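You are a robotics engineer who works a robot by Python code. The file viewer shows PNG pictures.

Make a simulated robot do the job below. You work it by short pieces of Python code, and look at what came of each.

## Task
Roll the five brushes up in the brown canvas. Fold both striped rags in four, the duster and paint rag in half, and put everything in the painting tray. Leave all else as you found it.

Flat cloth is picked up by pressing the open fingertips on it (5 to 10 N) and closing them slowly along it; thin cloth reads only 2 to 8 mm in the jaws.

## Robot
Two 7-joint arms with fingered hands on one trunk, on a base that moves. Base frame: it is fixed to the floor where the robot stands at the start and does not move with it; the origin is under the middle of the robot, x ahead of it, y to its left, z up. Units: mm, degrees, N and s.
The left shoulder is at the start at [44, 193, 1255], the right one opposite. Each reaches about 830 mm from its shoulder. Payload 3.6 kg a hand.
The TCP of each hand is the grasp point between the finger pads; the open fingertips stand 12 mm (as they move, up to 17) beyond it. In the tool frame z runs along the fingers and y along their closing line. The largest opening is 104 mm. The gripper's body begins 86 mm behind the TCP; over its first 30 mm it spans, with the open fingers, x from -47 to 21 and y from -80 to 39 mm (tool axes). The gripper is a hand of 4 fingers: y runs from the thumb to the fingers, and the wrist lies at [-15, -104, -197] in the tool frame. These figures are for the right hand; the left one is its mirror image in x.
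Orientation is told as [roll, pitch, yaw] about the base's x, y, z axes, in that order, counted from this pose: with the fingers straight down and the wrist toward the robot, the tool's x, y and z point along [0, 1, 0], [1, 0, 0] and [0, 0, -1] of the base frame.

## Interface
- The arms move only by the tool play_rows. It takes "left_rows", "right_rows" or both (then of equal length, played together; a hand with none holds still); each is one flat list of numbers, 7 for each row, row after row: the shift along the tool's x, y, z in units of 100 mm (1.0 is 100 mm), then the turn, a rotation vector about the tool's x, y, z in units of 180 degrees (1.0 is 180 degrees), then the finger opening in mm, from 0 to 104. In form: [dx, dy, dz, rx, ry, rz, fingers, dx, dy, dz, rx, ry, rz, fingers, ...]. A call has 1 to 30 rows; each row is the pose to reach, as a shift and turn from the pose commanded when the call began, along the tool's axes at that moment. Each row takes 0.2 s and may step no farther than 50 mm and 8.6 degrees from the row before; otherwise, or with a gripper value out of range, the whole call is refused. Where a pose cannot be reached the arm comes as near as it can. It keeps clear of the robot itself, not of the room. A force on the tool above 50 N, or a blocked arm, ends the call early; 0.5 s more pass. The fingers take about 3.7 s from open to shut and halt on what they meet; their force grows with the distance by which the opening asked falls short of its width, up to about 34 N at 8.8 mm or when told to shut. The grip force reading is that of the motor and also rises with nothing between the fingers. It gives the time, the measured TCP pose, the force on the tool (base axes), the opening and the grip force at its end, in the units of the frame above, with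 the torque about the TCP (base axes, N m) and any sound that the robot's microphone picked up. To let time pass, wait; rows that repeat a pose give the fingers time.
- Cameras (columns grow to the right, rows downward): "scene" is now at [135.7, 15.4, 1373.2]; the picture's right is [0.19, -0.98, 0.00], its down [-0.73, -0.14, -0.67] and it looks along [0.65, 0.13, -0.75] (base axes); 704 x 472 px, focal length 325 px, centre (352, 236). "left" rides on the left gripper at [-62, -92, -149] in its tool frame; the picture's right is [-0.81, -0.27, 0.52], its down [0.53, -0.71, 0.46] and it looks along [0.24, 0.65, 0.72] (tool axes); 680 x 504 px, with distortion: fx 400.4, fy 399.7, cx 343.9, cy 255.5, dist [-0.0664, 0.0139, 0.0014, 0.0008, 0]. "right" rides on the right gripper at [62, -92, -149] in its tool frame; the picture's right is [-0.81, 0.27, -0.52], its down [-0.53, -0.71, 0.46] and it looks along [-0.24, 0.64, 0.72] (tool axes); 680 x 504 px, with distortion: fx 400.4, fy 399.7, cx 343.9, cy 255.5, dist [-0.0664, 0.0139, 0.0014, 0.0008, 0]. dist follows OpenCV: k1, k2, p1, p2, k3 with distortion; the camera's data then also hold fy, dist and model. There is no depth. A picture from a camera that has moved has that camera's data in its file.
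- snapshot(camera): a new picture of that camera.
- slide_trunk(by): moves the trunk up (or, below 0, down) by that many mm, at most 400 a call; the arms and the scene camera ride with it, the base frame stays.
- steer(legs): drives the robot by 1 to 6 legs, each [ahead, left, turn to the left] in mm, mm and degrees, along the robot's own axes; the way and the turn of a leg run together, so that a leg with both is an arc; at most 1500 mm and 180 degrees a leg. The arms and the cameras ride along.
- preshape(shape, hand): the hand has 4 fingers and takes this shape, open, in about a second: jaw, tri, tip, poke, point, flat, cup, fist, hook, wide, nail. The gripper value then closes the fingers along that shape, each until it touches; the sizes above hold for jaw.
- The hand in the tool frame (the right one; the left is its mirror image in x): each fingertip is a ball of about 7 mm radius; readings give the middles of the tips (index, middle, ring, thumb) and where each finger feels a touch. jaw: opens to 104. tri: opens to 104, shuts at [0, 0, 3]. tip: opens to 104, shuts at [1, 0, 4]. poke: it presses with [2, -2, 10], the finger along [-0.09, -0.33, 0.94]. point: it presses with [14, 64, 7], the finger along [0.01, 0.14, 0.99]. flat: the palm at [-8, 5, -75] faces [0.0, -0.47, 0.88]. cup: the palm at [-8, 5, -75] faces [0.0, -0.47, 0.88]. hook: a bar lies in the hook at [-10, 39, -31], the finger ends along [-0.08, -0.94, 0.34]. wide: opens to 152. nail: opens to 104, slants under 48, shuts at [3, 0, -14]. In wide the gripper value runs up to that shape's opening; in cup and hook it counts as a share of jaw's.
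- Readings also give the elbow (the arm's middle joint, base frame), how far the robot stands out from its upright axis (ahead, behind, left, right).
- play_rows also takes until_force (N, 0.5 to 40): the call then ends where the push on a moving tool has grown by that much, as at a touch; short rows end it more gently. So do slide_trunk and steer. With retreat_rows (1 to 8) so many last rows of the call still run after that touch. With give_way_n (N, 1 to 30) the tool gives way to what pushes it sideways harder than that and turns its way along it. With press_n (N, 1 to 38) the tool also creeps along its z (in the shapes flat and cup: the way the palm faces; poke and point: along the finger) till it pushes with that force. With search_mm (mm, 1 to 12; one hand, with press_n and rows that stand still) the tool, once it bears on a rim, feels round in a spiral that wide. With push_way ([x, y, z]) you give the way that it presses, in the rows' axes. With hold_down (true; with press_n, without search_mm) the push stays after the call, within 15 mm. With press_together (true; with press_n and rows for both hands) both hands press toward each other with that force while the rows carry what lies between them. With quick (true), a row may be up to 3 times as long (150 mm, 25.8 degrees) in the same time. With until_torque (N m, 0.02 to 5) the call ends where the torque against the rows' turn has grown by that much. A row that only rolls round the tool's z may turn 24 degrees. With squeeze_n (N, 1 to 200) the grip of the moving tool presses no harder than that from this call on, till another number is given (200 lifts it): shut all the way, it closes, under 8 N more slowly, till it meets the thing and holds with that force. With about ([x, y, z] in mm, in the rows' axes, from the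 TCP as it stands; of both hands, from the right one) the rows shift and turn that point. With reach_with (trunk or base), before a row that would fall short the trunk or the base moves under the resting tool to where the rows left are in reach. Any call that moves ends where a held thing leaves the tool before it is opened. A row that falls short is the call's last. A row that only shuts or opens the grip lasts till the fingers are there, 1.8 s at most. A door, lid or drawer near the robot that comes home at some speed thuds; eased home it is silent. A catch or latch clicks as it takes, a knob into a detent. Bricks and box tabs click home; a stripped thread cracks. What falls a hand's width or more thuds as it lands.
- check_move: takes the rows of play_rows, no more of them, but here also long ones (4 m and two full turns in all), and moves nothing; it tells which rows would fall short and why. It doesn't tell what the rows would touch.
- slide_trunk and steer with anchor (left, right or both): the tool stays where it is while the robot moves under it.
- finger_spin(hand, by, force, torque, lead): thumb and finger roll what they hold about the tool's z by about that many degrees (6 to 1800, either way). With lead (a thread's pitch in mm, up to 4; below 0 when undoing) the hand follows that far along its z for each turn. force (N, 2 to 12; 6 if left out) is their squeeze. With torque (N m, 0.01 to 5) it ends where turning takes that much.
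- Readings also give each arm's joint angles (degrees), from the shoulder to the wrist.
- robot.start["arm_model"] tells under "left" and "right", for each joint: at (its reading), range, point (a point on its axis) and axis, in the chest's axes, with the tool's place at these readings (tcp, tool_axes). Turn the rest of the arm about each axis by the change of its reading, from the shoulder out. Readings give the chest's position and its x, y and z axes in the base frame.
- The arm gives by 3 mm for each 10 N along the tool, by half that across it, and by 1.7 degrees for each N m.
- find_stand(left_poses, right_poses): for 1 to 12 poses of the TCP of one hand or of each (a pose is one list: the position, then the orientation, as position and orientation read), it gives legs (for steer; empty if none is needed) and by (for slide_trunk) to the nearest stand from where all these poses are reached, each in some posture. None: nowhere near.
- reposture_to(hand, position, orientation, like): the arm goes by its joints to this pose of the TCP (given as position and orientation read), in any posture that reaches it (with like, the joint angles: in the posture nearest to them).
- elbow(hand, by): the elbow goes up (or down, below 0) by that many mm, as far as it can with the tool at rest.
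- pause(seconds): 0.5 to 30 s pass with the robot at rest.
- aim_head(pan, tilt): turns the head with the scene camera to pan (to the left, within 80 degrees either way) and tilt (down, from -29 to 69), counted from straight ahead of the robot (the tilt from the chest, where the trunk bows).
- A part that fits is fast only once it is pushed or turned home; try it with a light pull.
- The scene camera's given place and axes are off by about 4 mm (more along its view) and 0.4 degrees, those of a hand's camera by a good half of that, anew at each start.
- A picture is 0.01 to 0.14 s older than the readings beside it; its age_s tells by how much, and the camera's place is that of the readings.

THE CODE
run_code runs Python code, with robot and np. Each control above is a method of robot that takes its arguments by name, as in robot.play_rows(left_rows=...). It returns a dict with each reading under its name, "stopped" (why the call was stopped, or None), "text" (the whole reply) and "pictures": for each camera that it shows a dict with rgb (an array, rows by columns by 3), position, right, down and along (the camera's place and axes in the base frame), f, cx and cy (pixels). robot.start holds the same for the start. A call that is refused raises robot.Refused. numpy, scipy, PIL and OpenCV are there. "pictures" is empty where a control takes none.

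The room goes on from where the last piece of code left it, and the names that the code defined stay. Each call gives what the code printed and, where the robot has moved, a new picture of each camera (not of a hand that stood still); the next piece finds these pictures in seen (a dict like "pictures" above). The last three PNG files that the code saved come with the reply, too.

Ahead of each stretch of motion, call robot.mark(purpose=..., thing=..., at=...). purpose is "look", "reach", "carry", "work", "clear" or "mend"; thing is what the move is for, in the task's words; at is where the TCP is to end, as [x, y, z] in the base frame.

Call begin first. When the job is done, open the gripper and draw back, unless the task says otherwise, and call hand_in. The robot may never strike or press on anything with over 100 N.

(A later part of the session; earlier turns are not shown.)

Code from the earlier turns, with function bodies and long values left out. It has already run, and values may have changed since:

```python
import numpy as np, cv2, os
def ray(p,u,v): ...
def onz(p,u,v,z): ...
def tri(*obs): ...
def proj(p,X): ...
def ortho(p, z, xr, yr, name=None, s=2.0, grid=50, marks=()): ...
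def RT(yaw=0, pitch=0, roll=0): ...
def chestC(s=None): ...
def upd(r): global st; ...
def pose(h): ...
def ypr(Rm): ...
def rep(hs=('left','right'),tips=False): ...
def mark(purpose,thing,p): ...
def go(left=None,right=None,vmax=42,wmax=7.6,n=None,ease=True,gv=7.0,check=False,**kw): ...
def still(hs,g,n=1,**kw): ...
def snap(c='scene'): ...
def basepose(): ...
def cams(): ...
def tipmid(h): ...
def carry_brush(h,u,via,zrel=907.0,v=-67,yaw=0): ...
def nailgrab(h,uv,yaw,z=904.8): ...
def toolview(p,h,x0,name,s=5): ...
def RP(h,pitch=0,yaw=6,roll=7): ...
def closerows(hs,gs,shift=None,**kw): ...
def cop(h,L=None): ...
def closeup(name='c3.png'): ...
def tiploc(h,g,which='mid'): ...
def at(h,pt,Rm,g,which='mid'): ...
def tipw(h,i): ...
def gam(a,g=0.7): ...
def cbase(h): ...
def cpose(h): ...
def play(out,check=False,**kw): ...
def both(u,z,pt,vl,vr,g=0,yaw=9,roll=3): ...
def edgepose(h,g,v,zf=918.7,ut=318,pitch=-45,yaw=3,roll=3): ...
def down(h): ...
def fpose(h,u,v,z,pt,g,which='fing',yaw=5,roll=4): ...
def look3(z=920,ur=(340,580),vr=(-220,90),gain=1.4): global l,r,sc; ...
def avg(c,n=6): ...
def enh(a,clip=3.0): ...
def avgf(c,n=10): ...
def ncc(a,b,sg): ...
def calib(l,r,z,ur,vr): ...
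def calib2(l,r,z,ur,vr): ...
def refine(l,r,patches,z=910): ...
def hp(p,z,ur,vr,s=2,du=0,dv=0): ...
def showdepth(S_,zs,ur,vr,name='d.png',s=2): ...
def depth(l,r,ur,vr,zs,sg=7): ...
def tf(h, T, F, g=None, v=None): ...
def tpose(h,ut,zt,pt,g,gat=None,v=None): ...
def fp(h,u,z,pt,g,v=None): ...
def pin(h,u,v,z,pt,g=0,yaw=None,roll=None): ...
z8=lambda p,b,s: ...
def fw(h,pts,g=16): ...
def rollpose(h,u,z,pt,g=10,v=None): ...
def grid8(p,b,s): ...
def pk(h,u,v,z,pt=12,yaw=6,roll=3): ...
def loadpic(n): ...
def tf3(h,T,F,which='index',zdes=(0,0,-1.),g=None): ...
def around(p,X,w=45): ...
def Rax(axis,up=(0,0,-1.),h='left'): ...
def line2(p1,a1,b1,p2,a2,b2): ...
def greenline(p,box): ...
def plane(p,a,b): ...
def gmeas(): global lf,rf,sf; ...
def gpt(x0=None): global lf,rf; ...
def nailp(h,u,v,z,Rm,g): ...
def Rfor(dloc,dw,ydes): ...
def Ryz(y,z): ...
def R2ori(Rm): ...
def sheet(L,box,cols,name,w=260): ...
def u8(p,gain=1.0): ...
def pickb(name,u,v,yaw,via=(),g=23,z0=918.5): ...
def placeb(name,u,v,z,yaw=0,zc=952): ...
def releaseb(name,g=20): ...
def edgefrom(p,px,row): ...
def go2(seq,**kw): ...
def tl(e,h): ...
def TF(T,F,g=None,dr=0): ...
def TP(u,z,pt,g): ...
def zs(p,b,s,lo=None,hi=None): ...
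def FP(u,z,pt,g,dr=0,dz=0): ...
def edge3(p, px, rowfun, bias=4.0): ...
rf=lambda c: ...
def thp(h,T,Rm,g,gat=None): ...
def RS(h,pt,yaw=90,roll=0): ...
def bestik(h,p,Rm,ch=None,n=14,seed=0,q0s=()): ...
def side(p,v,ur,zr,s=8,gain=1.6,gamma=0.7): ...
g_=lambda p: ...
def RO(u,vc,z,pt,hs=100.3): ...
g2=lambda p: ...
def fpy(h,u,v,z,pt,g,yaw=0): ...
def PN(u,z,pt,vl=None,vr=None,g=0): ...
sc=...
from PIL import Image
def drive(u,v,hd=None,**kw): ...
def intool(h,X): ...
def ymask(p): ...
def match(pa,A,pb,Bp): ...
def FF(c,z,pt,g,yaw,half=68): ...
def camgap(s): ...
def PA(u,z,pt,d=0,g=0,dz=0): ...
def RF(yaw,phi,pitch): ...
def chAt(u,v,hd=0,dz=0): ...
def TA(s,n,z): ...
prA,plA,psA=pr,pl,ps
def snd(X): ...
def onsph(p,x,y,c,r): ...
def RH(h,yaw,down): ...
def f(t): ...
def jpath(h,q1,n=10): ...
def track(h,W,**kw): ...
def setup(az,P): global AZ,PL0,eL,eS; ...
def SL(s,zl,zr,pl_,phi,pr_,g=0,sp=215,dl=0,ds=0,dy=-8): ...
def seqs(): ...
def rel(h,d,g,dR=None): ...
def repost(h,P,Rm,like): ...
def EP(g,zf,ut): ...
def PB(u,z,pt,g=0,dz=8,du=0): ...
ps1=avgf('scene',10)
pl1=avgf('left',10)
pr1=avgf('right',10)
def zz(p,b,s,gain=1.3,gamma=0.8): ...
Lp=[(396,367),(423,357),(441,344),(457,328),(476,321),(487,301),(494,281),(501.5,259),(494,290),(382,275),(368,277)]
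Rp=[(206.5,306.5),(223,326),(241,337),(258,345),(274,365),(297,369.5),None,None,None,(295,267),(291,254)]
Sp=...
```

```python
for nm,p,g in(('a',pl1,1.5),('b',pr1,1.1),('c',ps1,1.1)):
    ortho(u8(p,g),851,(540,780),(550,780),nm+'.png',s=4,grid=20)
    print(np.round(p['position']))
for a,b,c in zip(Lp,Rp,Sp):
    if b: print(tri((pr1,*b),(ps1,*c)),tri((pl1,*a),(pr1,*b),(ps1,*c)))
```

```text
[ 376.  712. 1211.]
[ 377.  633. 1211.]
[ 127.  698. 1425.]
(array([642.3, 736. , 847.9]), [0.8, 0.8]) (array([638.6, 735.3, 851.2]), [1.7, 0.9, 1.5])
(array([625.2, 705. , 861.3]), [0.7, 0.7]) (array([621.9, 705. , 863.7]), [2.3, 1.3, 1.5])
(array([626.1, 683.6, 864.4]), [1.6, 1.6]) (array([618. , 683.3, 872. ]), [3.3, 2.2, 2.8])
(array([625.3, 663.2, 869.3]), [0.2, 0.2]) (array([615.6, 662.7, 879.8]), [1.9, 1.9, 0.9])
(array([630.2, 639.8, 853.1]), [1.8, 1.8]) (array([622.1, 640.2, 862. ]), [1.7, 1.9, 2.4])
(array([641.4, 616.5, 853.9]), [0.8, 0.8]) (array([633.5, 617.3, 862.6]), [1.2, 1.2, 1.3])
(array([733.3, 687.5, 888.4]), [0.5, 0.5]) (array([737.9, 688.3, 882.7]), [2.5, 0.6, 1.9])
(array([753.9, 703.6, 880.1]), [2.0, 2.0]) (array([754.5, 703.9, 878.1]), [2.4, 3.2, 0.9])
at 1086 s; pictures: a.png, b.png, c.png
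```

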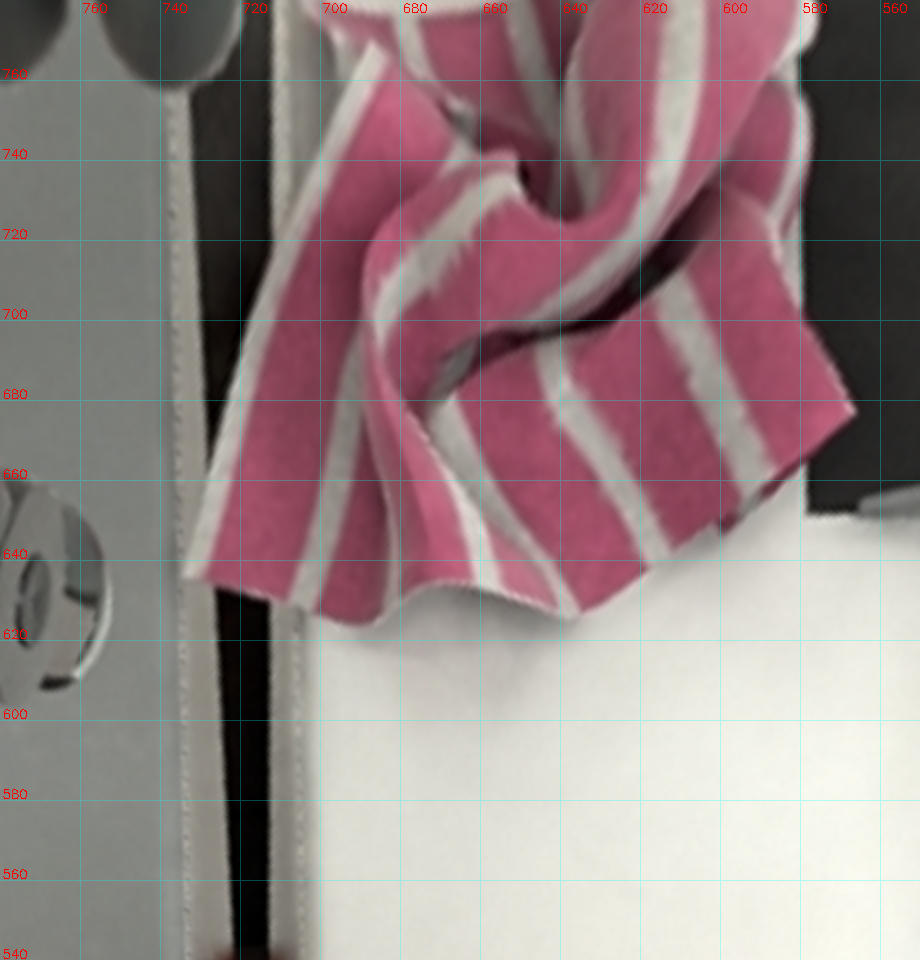

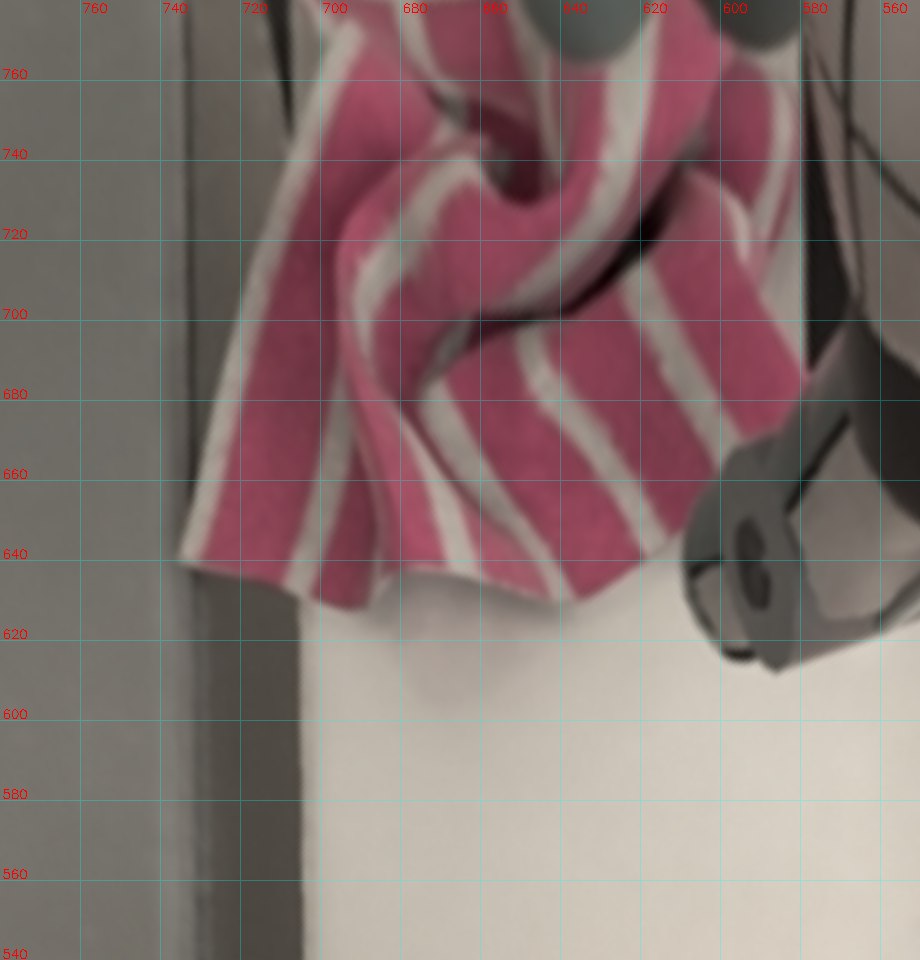

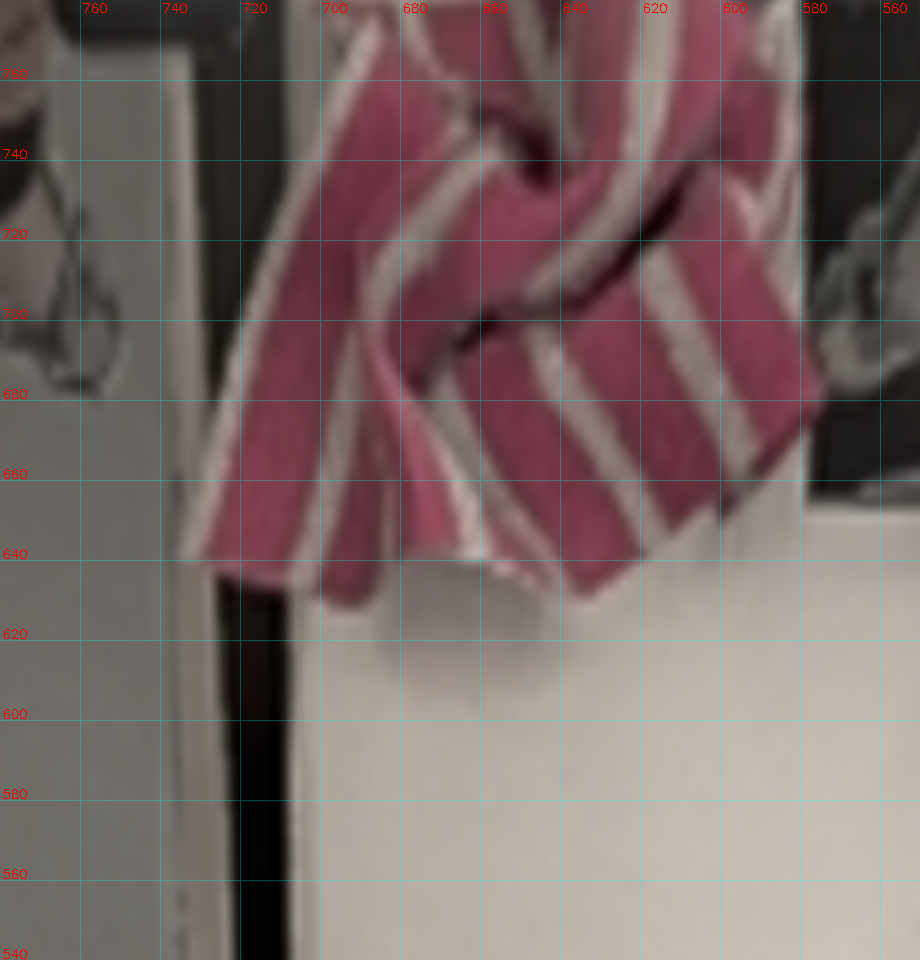

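```python
print(proj(plA,[[648,590,870],[637,734,852]]),proj(sc,[[648,590,870]]))
c=proj(plA,[648,590,870])[0].astype(int)
Image.fromarray(zz(plA,(c[0]-45,max(c[1]-50,0),c[0]+45,min(c[1]+35,504)),11,1.6)).save('a.png')
c=proj(sc,[648,590,870])[0].astype(int)
Image.fromarray(zz(sc,(c[0]-28,c[1]-25,c[0]+22,c[1]+20),18,1.2)).save('b.png')
```

```text
[[214.14264922 469.27108651]
 [139.67305847 531.55806666]] [[217.09988891 196.96130128]]
at 1086 s; pictures: a.png, b.png
```

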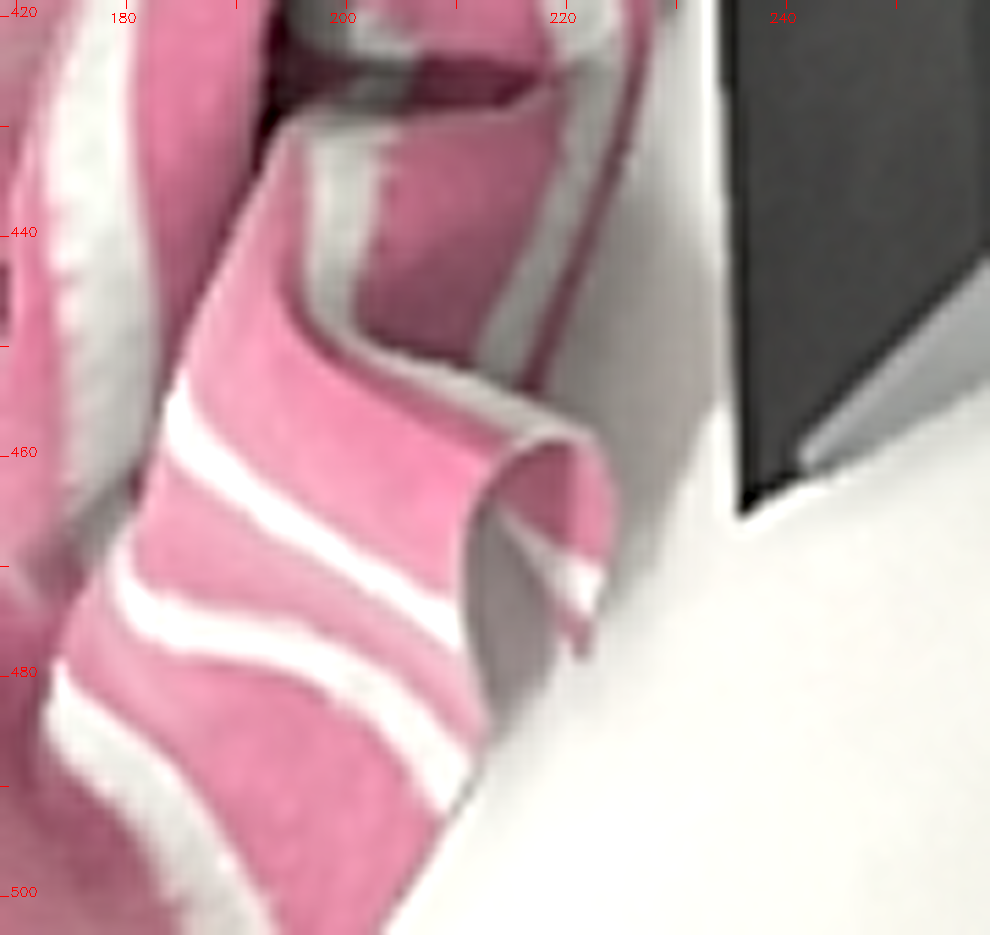

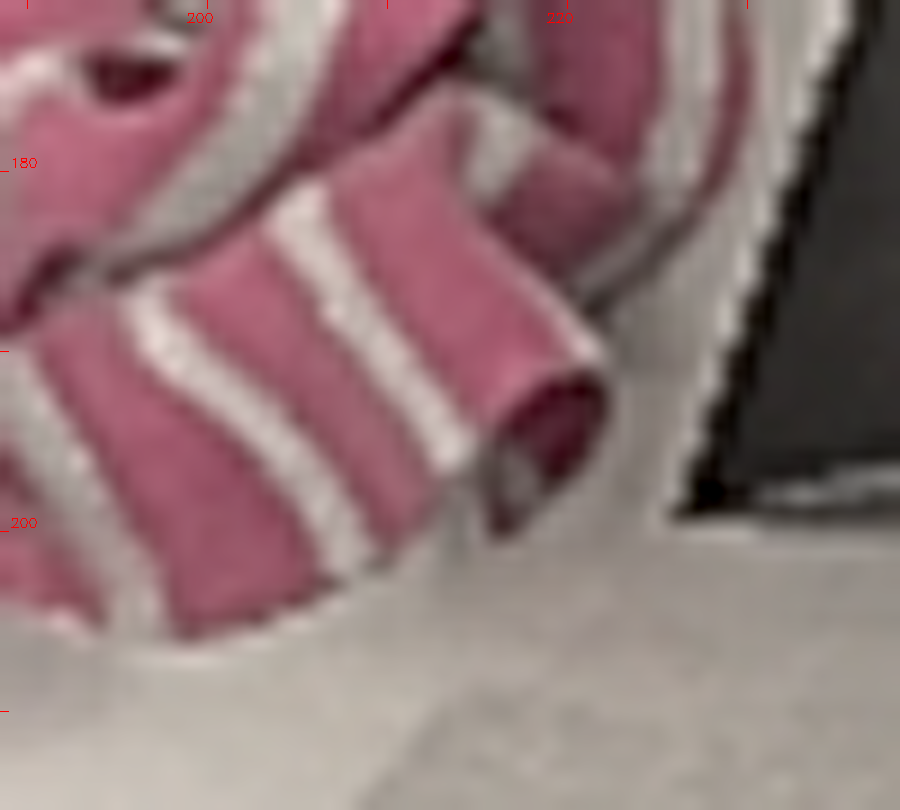

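```python
print('#6',tri((plA,210.5,489.5),(pl1,487,301)),tri((sc,208.3,201.7),(ps1,386,213)))
print('#7',tri((plA,210.3,475.5),(pl1,494,281)),tri((sc,214.3,195.8),(ps1,395,208)))
print('#8',tri((plA,218,458.3),(pl1,501.5,259)),tri((sc,221.7,191),(ps1,402.3,202.5)))
print('#9',tri((plA,223,472.3),(pl1,495.5,283)))
print('B',tri((plA,221.5,478),(pl1,494,290)),tri((sc,216.3,200.3),(ps1,392.7,211)))
print('dust',tri((plA,236,465.5),(pl1,507,276.5)),tri((sc,226,199.3),(ps1,401.5,210)))
match(plA,[(212.5,484),(210.3,475.5),(210,469),(212.5,462),(216,459),(220,458.3)],pl1,[(487,301),(494,281),(501.5,259)])
match(plA,[(222.5,459.5),(224.3,464),(223.7,469),(223,472.3),(221.5,478)],pl1,[(501.5,259),(499,272),(495.5,283),(494,290)])
```

```text
#6 (array([639.9, 614.4, 851.8]), [0.1, 0.1]) (array([646. , 616.7, 852.5]), [2.0, 2.0])
#7 (array([644.4, 597.7, 868. ]), [0.4, 0.4]) (array([647.8, 596.9, 869.5]), [3.2, 3.2])
#8 (array([653.7, 577.2, 877.4]), [0.8, 0.8]) (array([658.2, 579.8, 876.3]), [2.6, 2.6])
#9 (array([651.2, 593.6, 853.3]), [0.7, 0.7])
B (array([647.7, 599.4, 849.6]), [0.4, 0.4]) (array([653.7, 600.1, 850.4]), [1.6, 1.6])
dust (array([653.3, 577.6, 848.6]), [0.5, 0.5]) (array([659.1, 578.3, 848.4]), [1.8, 1.8])
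(212.5, 484) [489. 295.] [643.  608.5 854.4] [0.0, 0.0]
(210.3, 475.5) [494. 280.] [644.1 596.8 869.1] [0.0, 0.0]
(210, 469) [498. 270.] [645.8 588.7 877.4] [0.0, 0.0]
(212.5, 462) [501. 262.] [649.6 581.5 880.9] [0.0, 0.0]
(216, 459) [501. 261.] [652.9 579.2 878. ] [0.0, 0.0]
(220, 458.3) [500. 264.] [655.9 579.8 871.2] [0.0, 0.0]
len 51.81837095304471
(222.5, 459.5) [500. 267.] [656.2 580.7 866.5] [0.0, 0.0]
(224.3, 464) [498. 274.] [655.4 585.7 858.7] [0.0, 0.0]
(223.7, 469) [496. 281.] [653.3 591.4 853.9] [0.0, 0.0]
(223, 472.3) [495. 285.] [651.5 594.9 851.5] [0.0, 0.0]
(221.5, 478) [494. 290.] [647.7 599.4 849.6] [0.4, 0.4]
len 27.840026697741166
at 1086 s; pictures: none, as the robot has not moved
```

```python
Image.fromarray(zz(pl1,(250,320,410,450),6,1.8)).save('a.png')
Image.fromarray(zz(pr1,(0,90,140,260),6,1.4)).save('b.png')
Image.fromarray(zz(pl1,(560,110,680,270),6,1.8)).save('c.png')
pL,RL=pose('left');pR,RR=pose('right')
print(proj(pl1,pL+RL@[0.3,-25.8,3.5]),proj(pr1,pL+RL@[0.3,-25.8,3.5]),proj(pl1,pR+RR@[0.3,-25.8,3.5]))
```

```text
[[366.69379208 382.22033468]] [[ 95.63945022 222.06132815]] [[593.65107112 222.84175858]]
at 1086 s; pictures: a.png, b.png, c.png
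```

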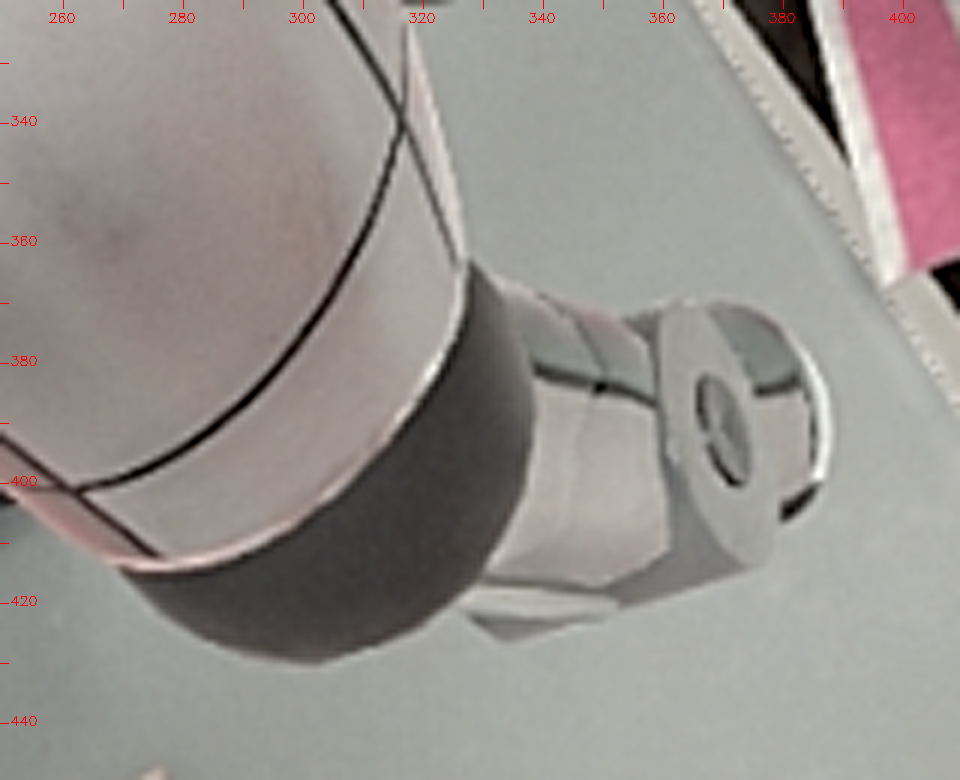

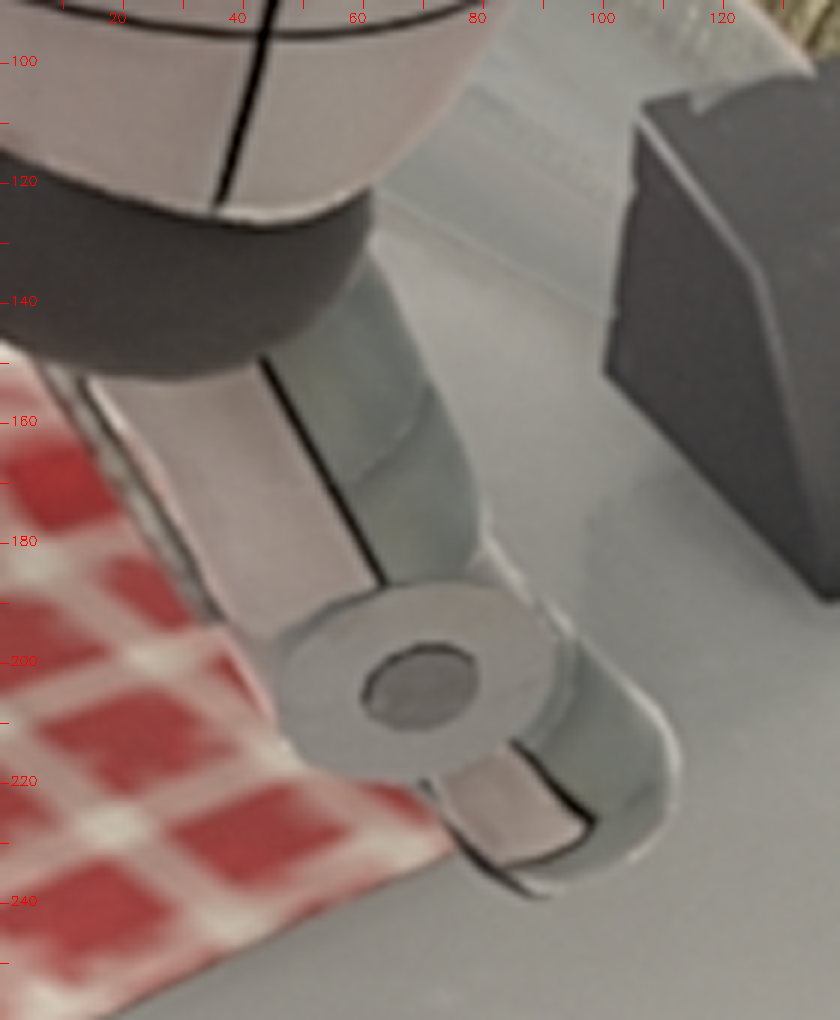

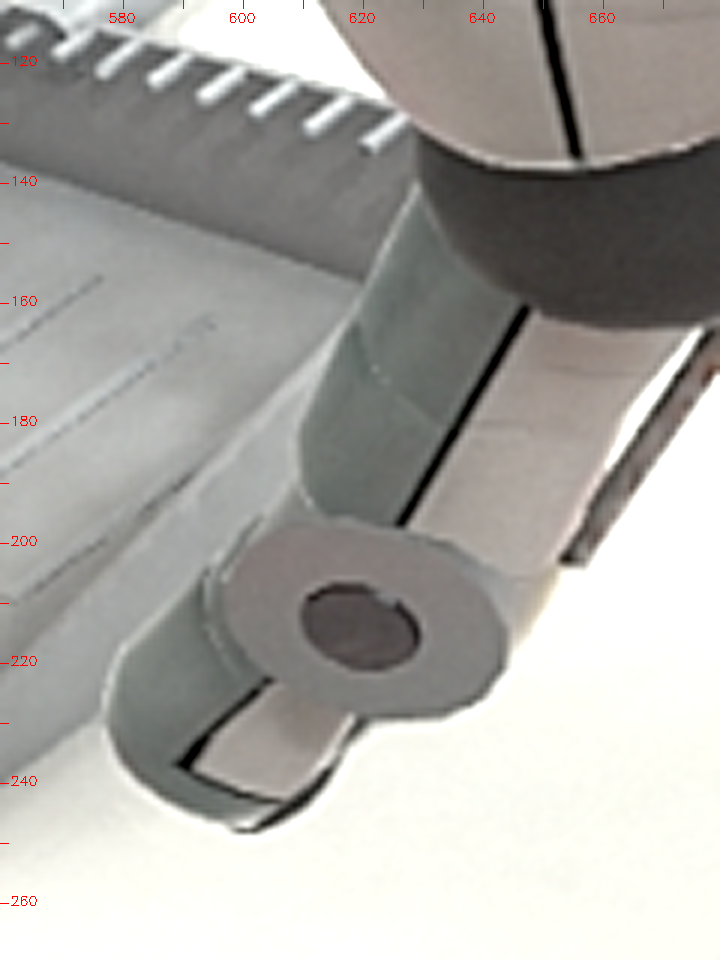

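```python
X,e=tri((pl1,370,391.5),(pr1,69,204));print('IP disc',intool('left',X),e)
X,e=tri((pl1,349,384.3),(pr1,56,171));print('seam',intool('left',X),e)
X,e=tri((pl1,383,382.5),(pr1,98,226.5));print('nail corner',intool('left',X),e)
X,e=tri((pl1,262,401),(pr1,35,124));print('shell line end?',intool('left',X),e)
# silhouettes on plane x=0 of tool
def onplane(p,u,v,h,x=0):
    P_,R_=pose(h);o,d=ray(p,u,v);o=R_.T@(o-P_);d=R_.T@d;return (o+d*(x-o[0])/d[0]).round(1)
for q in[(112,215),(90,238),(70,222),(46,212),(34,190),(8,150),(80,180),(60,132),(61,122),(30,152),(0,148)]:
    print(q,onplane(pr1,*q,'left'))
```

```text
IP disc [ -8.5 -37.9 -18.7] [1.4, 1.4]
seam [ -8.7 -38.7 -34.5] [1.6, 1.6]
nail corner [ -8.  -29.8  -1.2] [1.4, 1.4]
shell line end? [ 30.  -27.2 -30. ] [0.2, 0.2]
(112, 215) [  0.  -18.3   3.4]
(90, 238) [  0.  -30.1  10.5]
(70, 222) [  0.  -35.7  -2.9]
(46, 212) [  0.  -42.7 -12.6]
(34, 190) [  0.  -43.7 -24.1]
(8, 150) [  0.  -46.6 -42.6]
(80, 180) [  0.  -27.3 -20.9]
(60, 132) [  0.  -29.5 -43.3]
(61, 122) [  0.  -28.2 -46.9]
(30, 152) [  0.  -40.6 -39.4]
(0, 148) [  0.  -48.4 -44.1]
at 1086 s; pictures: none, as the robot has not moved
```

```python
RLp=RT(-5,-42,0);RRp=RF(27,45,-36)
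ax=np.array([np.cos(np.radians(28)),np.sin(np.radians(28)),0]);ring=np.array([650.5,588,870.])
Lpre=thp('left',(603,719.5,856),RLp,42);Rpre=thp('right',ring-26*ax+[0,0,5],RRp,42)
Lin=thp('left',(644,717,840.5),RLp,42);Rin=thp('right',ring+11*ax,RRp,42)
print(Lpre[0],Rpre[0],Lin[0],Rin[0])
pL,RL=pose('left');pR,RR=pose('right')
WL=[(np.array([560,728,975.]),RT(-7,-30,-2),40),Lpre,Lin];WR=[(np.array([570,580,980.]),RF(20,22,-28),40),Rpre,Rin]
track('left',WL);track('right',WR)
for h,w in(('right',Rin),('left',Lin)):
    s=1 if h=='right' else -1
    print(h,[(w[0]+w[1]@np.array([s*x,y,z])).round().tolist() for x,y,z in[(-47,40,-60),(-47,-30,-100),(-47,-68,-129),(21,-80,-100),(62,-92,-149),(-27,28,0),(6,28,4)]])
go(left=WL,right=WR,check=True)
print('dustpan wall',tri((pr1,518,487),(ps1,497,196)))
```

```text
[622.23259643 717.81736584 877.15102779] [652.72574233 573.53272507 888.44713965] [663.23259643 715.31736584 861.65102779] [685.39480326 590.90317289 883.44713965]
[ 512.  731. 1063.] [55, 35, -58, 122, 21, -78, 60] 0.0 wrist [ 372.  794. 1225.] elb [ 262. 1047. 1138.]
[ 527.  730. 1035.] [51, 34, -61, 119, 10, -73, 62] 0.0 wrist [ 371.  788. 1185.] elb [ 251. 1043. 1122.]
[ 544.  729. 1003.] [47, 32, -63, 113, -3, -66, 66] 0.0 wrist [ 373.  780. 1137.] elb [ 238. 1034. 1103.]
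[562. 728. 972.] [43, 29, -65, 106, -16, -60, 72] 0.0 wrist [ 377.  772. 1089.] elb [ 228. 1021. 1085.]
[579. 725. 938.] [41, 26, -65, 96, -27, -54, 79] 0.0 wrist [ 386.  766. 1042.] elb [ 222. 1003. 1072.]
[598. 721. 904.] [40, 21, -66, 84, -39, -48, 88] 0.0 wrist [397. 759. 996.] elb [ 220.  979. 1061.]
[620. 718. 879.] [40, 16, -67, 71, -52, -45, 101] 0.0 wrist [413. 752. 957.] elb [ 228.  950. 1057.]
[646. 716. 866.] [44, 11, -68, 59, -57, -40, 109] 0.0 wrist [439. 749. 943.] elb [ 243.  925. 1064.]
[663. 715. 862.] [46, 8, -68, 51, -60, -38, 114] 0.0 wrist [456. 748. 938.] elb [ 254.  908. 1071.]
[ 515.  612. 1063.] [32, 25, -24, 122, 25, -79, 29] 0.0 wrist [ 381.  533. 1223.] elb [ 195.  382. 1060.]
[ 531.  598. 1036.] [26, 27, -20, 118, 29, -66, 25] 0.0 wrist [ 390.  505. 1183.] elb [ 168.  373. 1051.]
[ 551.  586. 1006.] [22, 28, -18, 110, 35, -51, 19] 0.0 wrist [ 404.  478. 1134.] elb [ 150.  368. 1046.]
[572. 580. 977.] [22, 28, -19, 99, 45, -37, 11] 0.0 wrist [ 420.  458. 1086.] elb [ 148.  366. 1046.]
[594. 577. 945.] [25, 26, -21, 85, 66, -29, -6] 0.0 wrist [ 445.  441. 1041.] elb [ 163.  375. 1048.]
[618. 575. 914.] [29, 18, -12, 68, 87, -34, -33] 0.0 wrist [472. 426. 995.] elb [ 186.  415. 1042.]
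[643. 574. 892.] [38, 11, -4, 44, 99, -43, -54] 0.0 wrist [501. 415. 957.] elb [ 232.  447. 1060.]
[669. 580. 885.] [55, 8, 3, 11, 106, -48, -75] 2.7 wrist [528. 418. 944.] elb [ 297.  461. 1120.]
[685. 591. 883.] [56, 6, 1, 11, 107, -45, -75] 11.7 wrist [544. 429. 942.] elb [ 301.  469. 1124.]
right [[721.0, 515.0, 901.0], [647.0, 484.0, 895.0], [605.0, 461.0, 896.0], [579.0, 527.0, 922.0], [542.0, 515.0, 974.0], [720.0, 574.0, 876.0], [710.0, 598.0, 897.0]]
left [[657.0, 763.0, 933.0], [578.0, 770.0, 916.0], [531.0, 774.0, 912.0], [536.0, 705.0, 882.0], [490.0, 668.0, 911.0], [686.0, 740.0, 880.0], [686.0, 707.0, 877.0]]
9 rows; right hand would fall short: row 8, 9 (row 8: the arm is stretched; short by 6.0 mm and 0.0 degrees; the last pose is in reach with the trunk moved by -50.0 mm; with reach_with the robot looks for a place from which the rows are in reach)
left fingertips at the last pose, as now bent (base frame): [[437.0, 881.0, 875.0], [433.0, 898.0, 875.0], [427.0, 914.0, 877.0], [398.0, 879.0, 842.0]]
right fingertips at the last pose, as now bent (base frame): [[492.0, 784.0, 896.0], [501.0, 775.0, 884.0], 
dustpan wall (array([627.1, 384.8, 923.6]), [1.2, 1.2])
at 1086 s; pictures: scene
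```

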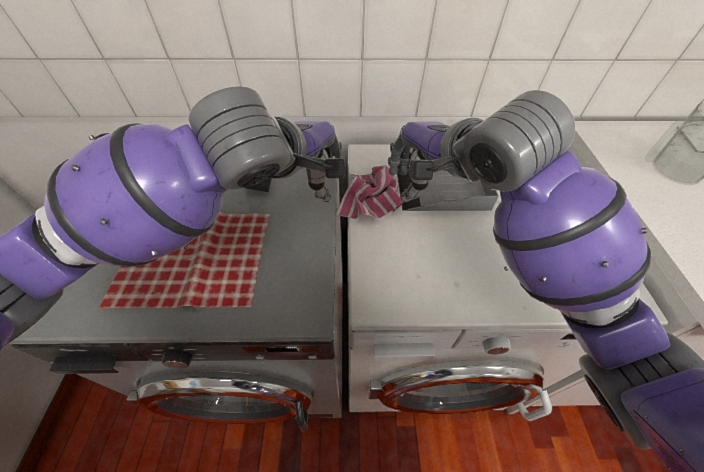

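```python
mark('reach','pink striped rag',Rpre[0])
r=upd(robot.slide_trunk(by=-80));rep();print(chestC())
WL=[(np.array([560,727,950.]),RT(-7,-30,-2),40),Lpre];WR=[(np.array([570,580,960.]),RF(20,24,-28),40),Rpre]
track('left',WL+[Lin]);track('right',WR+[Rin])
r=go(left=WL+[Lin],right=WR+[Rin],check=True)
```

```text
t 1088.0 stopped: None
  left [505.5 730.5 999.2] ypr [-10.3 -11.8  -7.9] w 36.4 gf 0.2 F [ 0.5 -1.   0.7] q [52, 22, -36, 133, 16, -96, 43] elb [270. 990. 978.]
  right [506.4 618.4 998.9] ypr [ 12.4 -12.1   7.9] w 33.2 gf 0.1 F [ 0.2 -0.2  0. ] q [44, 21, -22, 135, 21, -94, 30] elb [236. 400. 960.]
(array([  83.97880236,  696.64585031, 1231.3       ]), array([[ 9.21253892e-01,  5.49940889e-04,  3.88836980e-01],
       [-5.16070722e-04,  9.99969893e-01, -2.30194285e-04],
       [-3.88900000e-01,  0.00000000e+00,  9.21300000e-01]]))
[513. 730. 994.] [51, 23, -38, 133, 12, -92, 43] 0.0 wrist [ 372.  794. 1155.] elb [263. 992. 975.]
[528. 730. 981.] [49, 23, -41, 131, 3, -85, 44] 0.0 wrist [ 371.  787. 1129.] elb [250. 995. 968.]
[548. 728. 962.] [45, 24, -44, 127, -7, -76, 46] 0.0 wrist [ 373.  777. 1092.] elb [235. 995. 960.]
[569. 726. 940.] [43, 23, -46, 121, -18, -67, 50] 0.0 wrist [ 380.  769. 1051.] elb [222. 990. 952.]
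[592. 722. 908.] [41, 21, -47, 111, -28, -57, 57] 0.0 wrist [ 394.  760. 1004.] elb [213. 979. 944.]
[618. 718. 880.] [40, 17, -47, 100, -41, -48, 66] 0.0 wrist [412. 752. 959.] elb [213. 961. 939.]
[646. 716. 866.] [43, 14, -46, 92, -43, -43, 70] 0.0 wrist [439. 749. 943.] elb [227. 947. 942.]
[663. 715. 862.] [45, 13, -46, 87, -44, -41, 71] 0.0 wrist [456. 748. 938.] elb [238. 939. 945.]
[514. 611. 995.] [42, 23, -19, 134, 23, -89, 29] 0.0 wrist [ 381.  531. 1156.] elb [223. 393. 956.]
[529. 598. 987.] [37, 24, -14, 131, 28, -78, 26] 0.0 wrist [ 390.  504. 1134.] elb [200. 383. 952.]
[549. 587. 975.] [33, 25, -10, 126, 34, -66, 21] 0.0 wrist [ 403.  477. 1103.] elb [179. 378. 947.]
[570. 580. 960.] [31, 25, -7, 119, 41, -54, 15] 0.0 wrist [ 419.  456. 1069.] elb [169. 377. 945.]
[592. 577. 939.] [32, 24, -7, 109, 51, -47, 9] 0.0 wrist [ 444.  440. 1034.] elb [175. 381. 945.]
[617. 575. 912.] [34, 22, -7, 97, 65, -41, -3] 0.0 wrist [472. 425. 992.] elb [188. 392. 944.]
[644. 574. 891.] [39, 17, -5, 83, 79, -42, -18] 0.0 wrist [502. 414. 955.] elb [212. 412. 945.]
[670. 581. 885.] [44, 15, -4, 73, 83, -42, -24] 0.0 wrist [528. 418. 944.] elb [239. 427. 952.]
[685. 591. 883.] [47, 13, -5, 69, 83, -42, -26] 0.0 wrist [544. 429. 942.] elb [254. 436. 958.]
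9 rows; every row is in reach
left fingertips at the last pose, as now bent (base frame): [[436.0, 883.0, 874.0], [432.0, 899.0, 874.0], [426.0, 915.0, 876.0], [397.0, 880.0, 840.0]]
right fingertips at the last pose, as now bent (base frame): [[492.0, 785.0, 895.0], [500.0, 776.0, 882.0], [508.0, 765.0, 873.0], [451.0, 767.0, 870.0]]
at 1088 s; pictures: scene, right, left
```

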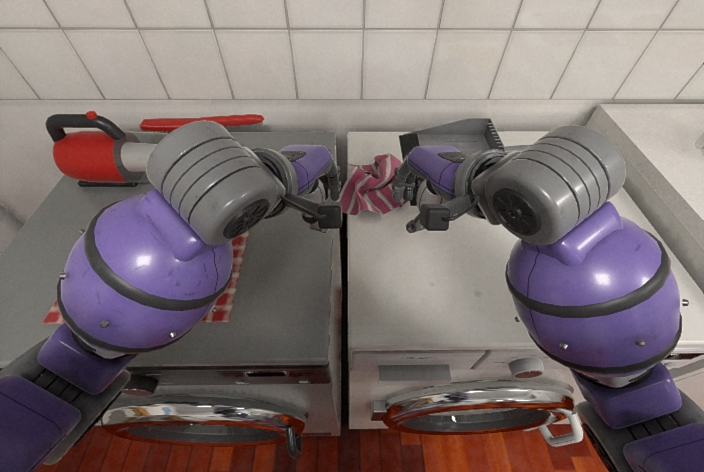

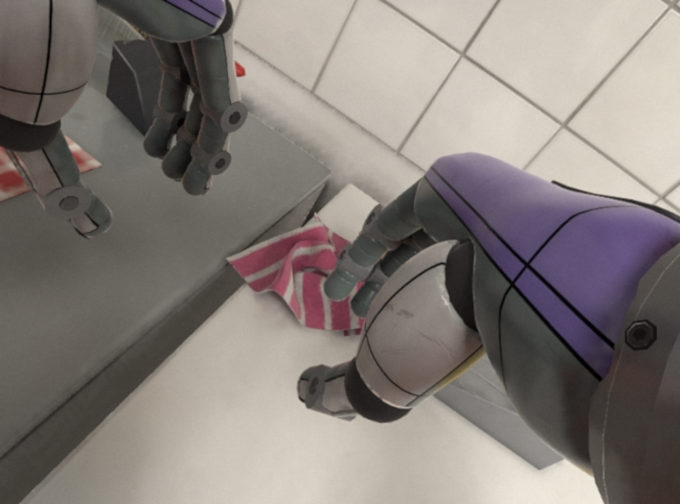

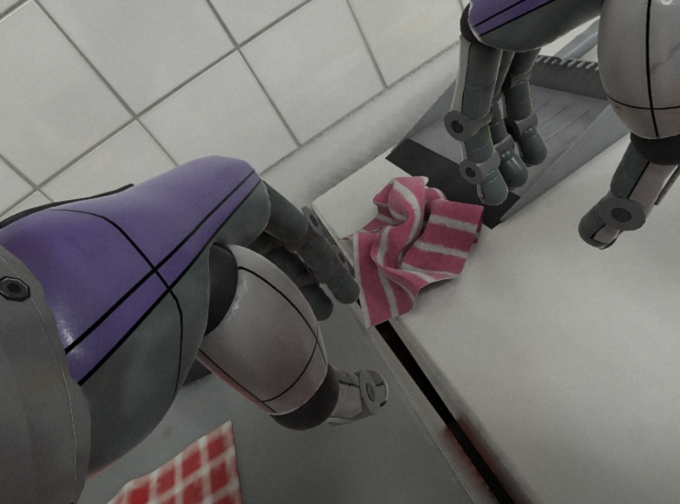

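```python
upd(robot.elbow(hand='left',by=80));upd(robot.elbow(hand='right',by=80));rep()
track('left',WL+[Lin]);track('right',WR+[Rin])
r=go(left=WL+[Lin],right=WR+[Rin],check=True)
```

```text
t 1090.3 stopped: None
  left [505.4 729.5 998.1] ypr [-10.3 -11.8  -7.7] w 36.4 gf 0.0 F [ 0.3 -0.6  1.1] q [71, 37, -58, 133, 25, -87, 65] elb [ 309. 1058. 1061.]
  right [506.4 618.6 998. ] ypr [ 12.4 -12.    7.8] w 33.2 gf 0.1 F [ 0.4 -0.1  0.1] q [59, 41, -42, 135, 29, -83, 52] elb [ 265.  313. 1036.]
[513. 729. 993.] [70, 37, -60, 133, 19, -86, 66] 0.0 wrist [ 372.  792. 1154.] elb [ 306. 1057. 1056.]
[528. 729. 980.] [68, 37, -63, 131, 9, -83, 67] 0.0 wrist [ 371.  786. 1128.] elb [ 300. 1054. 1046.]
[548. 728. 962.] [65, 36, -66, 127, -3, -78, 69] 0.0 wrist [ 373.  777. 1092.] elb [ 292. 1049. 1033.]
[569. 726. 940.] [62, 34, -69, 121, -15, -73, 73] 0.0 wrist [ 380.  769. 1051.] elb [ 284. 1040. 1019.]
[592. 722. 908.] [60, 31, -71, 111, -26, -66, 79] 0.0 wrist [ 394.  761. 1004.] elb [ 279. 1026. 1005.]
[618. 718. 880.] [58, 27, -72, 100, -36, -61, 87] 0.0 wrist [412. 752. 959.] elb [ 279. 1007.  994.]
[646. 716. 866.] [60, 24, -72, 92, -38, -57, 90] 0.0 wrist [439. 749. 943.] elb [288. 991. 994.]
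[663. 715. 862.] [61, 22, -72, 87, -38, -54, 91] 0.0 wrist [456. 748. 938.] elb [296. 982. 997.]
[514. 611. 995.] [56, 44, -40, 134, 29, -77, 52] 0.0 wrist [ 381.  532. 1155.] elb [ 250.  302. 1036.]
[529. 599. 987.] [50, 48, -37, 131, 30, -64, 51] 0.0 wrist [ 390.  505. 1134.] elb [ 226.  285. 1038.]
[548. 587. 975.] [45, 50, -34, 126, 31, -50, 50] 0.0 wrist [ 403.  477. 1103.] elb [ 205.  276. 1037.]
[570. 580. 960.] [42, 50, -33, 119, 32, -36, 48] 0.0 wrist [ 419.  457. 1069.] elb [ 195.  276. 1031.]
[592. 577. 939.] [45, 50, -38, 109, 41, -24, 44] 0.0 wrist [ 444.  440. 1034.] elb [ 203.  278. 1033.]
[617. 575. 912.] [55, 51, -54, 97, 53, -8, 42] 0.0 wrist [472. 425. 992.] elb [ 231.  276. 1053.]
[644. 574. 892.] [71, 49, -78, 83, 48, 11, 61] 0.0 wrist [502. 414. 955.] elb [ 274.  285. 1080.]
[670. 581. 885.] [77, 44, -85, 73, 46, 16, 69] 0.0 wrist [528. 418. 944.] elb [ 300.  307. 1083.]
[685. 591. 883.] [79, 41, -87, 68, 45, 17, 71] 0.0 wrist [544. 429. 942.] elb [ 314.  322. 1083.]
9 rows; every row is in reach
left fingertips at the last pose, as now bent (base frame): [[436.0, 883.0, 875.0], [432.0, 900.0, 875.0], [426.0, 916.0, 877.0], [397.0, 880.0, 841.0]]
right fingertips at the last pose, as now bent (base frame): [[492.0, 785.0, 896.0], [501.0, 776.0, 884.0], [509.0, 765.0, 875.0], [451.0, 767.0, 871.0]]
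at 1090 s; pictures: scene
```

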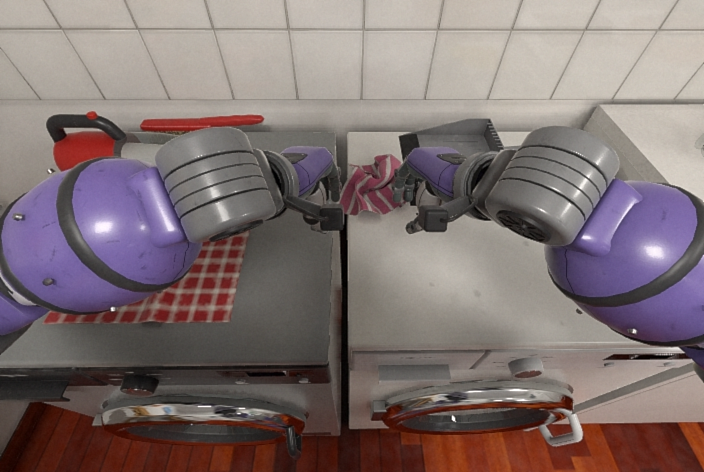

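```python
Lpre=thp('left',(598,720,861),RLp,42)
WL=[(np.array([560,727,950.]),RT(-7,-30,-2),40),Lpre]
r=go(left=WL,right=WR,vmax=34);rep(tips=True)
pl2=avgf('left',8);pr2=avgf('right',8);ps2=avgf('scene',8)
```

```text
t 1092.7 stopped: None
  left [617.2 719.2 881.5] ypr [ -4.9 -41.8  -0. ] w 42.0 gf 0.0 F [ 1.  -0.3  0.8] q [57, 27, -70, 101, -37, -61, 86] elb [ 274. 1005.  988.]
    tips [[-6.1, 26.7, 4.4], [11.1, 28.5, 4.2], [26.8, 28.6, 0.2], [0.1, -28.3, 3.5]] -> [[639.4, 711.2, 896.0], [642.1, 728.2, 897.4], [640.8, 744.1, 900.4], [598.5, 720.9, 860.0]] {}
  right [653.1 573.6 888.8] ypr [  0.1 -24.6  51. ] w 38.8 gf 0.0 F [0.5 0.2 0.4] q [82, 48, -96, 78, 63, 20, 55] elb [ 299.  292. 1104.]
    tips [[6.1, 27.2, 3.7], [-11.5, 28.0, 4.4], [-28.3, 28.4, 0.2], [-1.6, -28.3, 2.6]] -> [[676.8, 580.3, 902.3], [683.4, 569.8, 889.8], [688.2, 556.0, 880.5], [628.6, 574.6, 874.4]] {}
  extra {"left joints allow a turn about the tool's z of": [330.0, -130.0], "right joints allow a turn about the tool's z of": [10.0, -60.0]}
at 1093 s; pictures: scene, right, left
```

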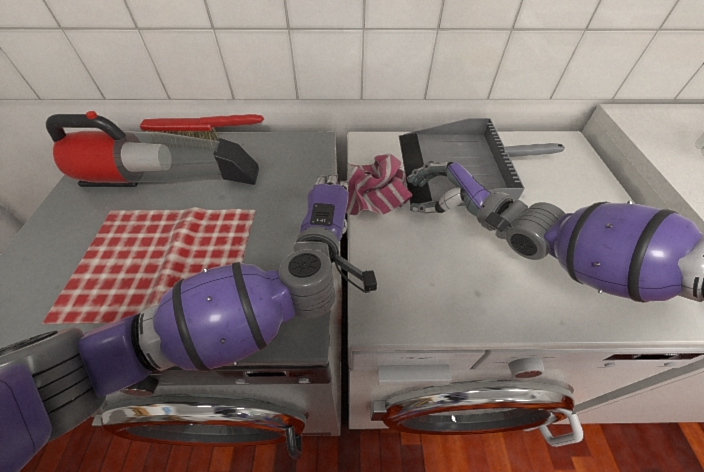

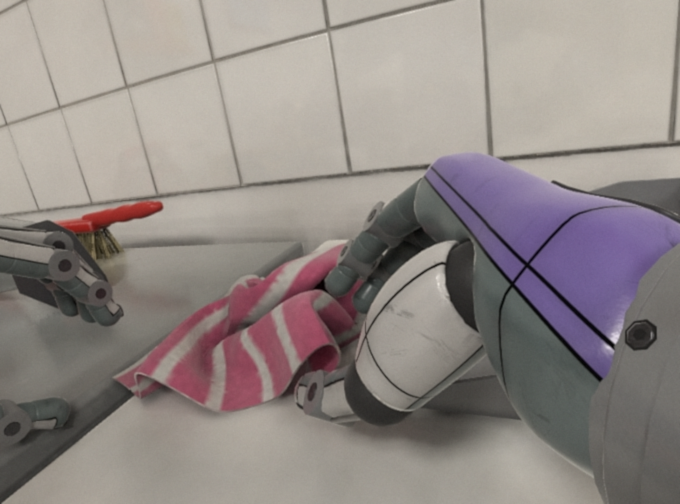

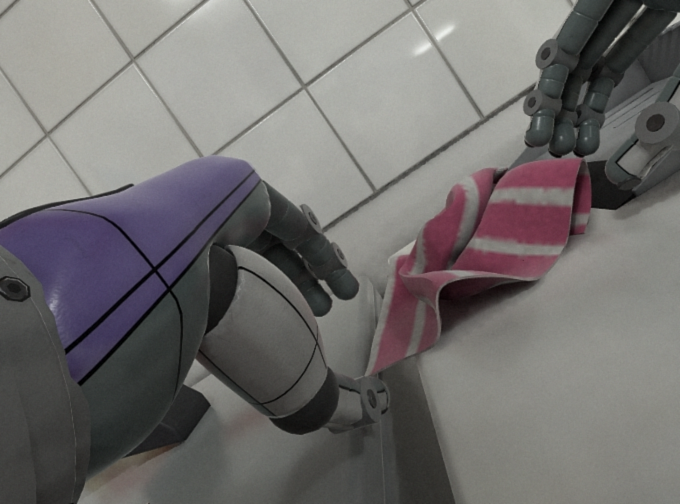

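```python
Image.fromarray(zz(pr2,(250,270,380,430),7,1.3)).save('a.png')
Image.fromarray(zz(pl2,(470,110,680,300),5,1.7)).save('b.png')
Image.fromarray(zz(pl2,(330,250,470,470),5,1.7)).save('c.png')
print('ring in right',proj(pr2,[ring,ring+11*ax,[644,597.5,870],[650,581.5,883],[656,580,870],[648,599.5,852]]).round(1))
print('ring in left',proj(pl2,[ring,[644,597.5,870],[650,581.5,883],[656,580,870],[648,599.5,852]]).round(1))
print('thumbR in left',proj(pl2,[628.6,574.6,874.4]),'in right',proj(pr2,[628.6,574.6,874.4]))
print('gap in left',proj(pl2,[[600,704,851],[600,733,851],[630,704,851],[637,734,852]]).round(1))
```

```text
ring in right [[317.4 366.6]
 [316.7 354.4]
 [294.  372.6]
 [324.1 345.1]
 [336.9 361.6]
 [301.8 397.1]]
ring in left [[578.6 187.2]
 [568.3 198.4]
 [577.5 158. ]
 [586.9 178.3]
 [578.7 229.9]]
thumbR in left [[624.17694204 162.9531871 ]] in right [[321.02766885 391.58152894]]
gap in left [[415.4 382.8]
 [358.8 415.7]
 [409.2 353.2]
 [358.6 375.1]]
at 1093 s; pictures: a.png, b.png, c.png
```

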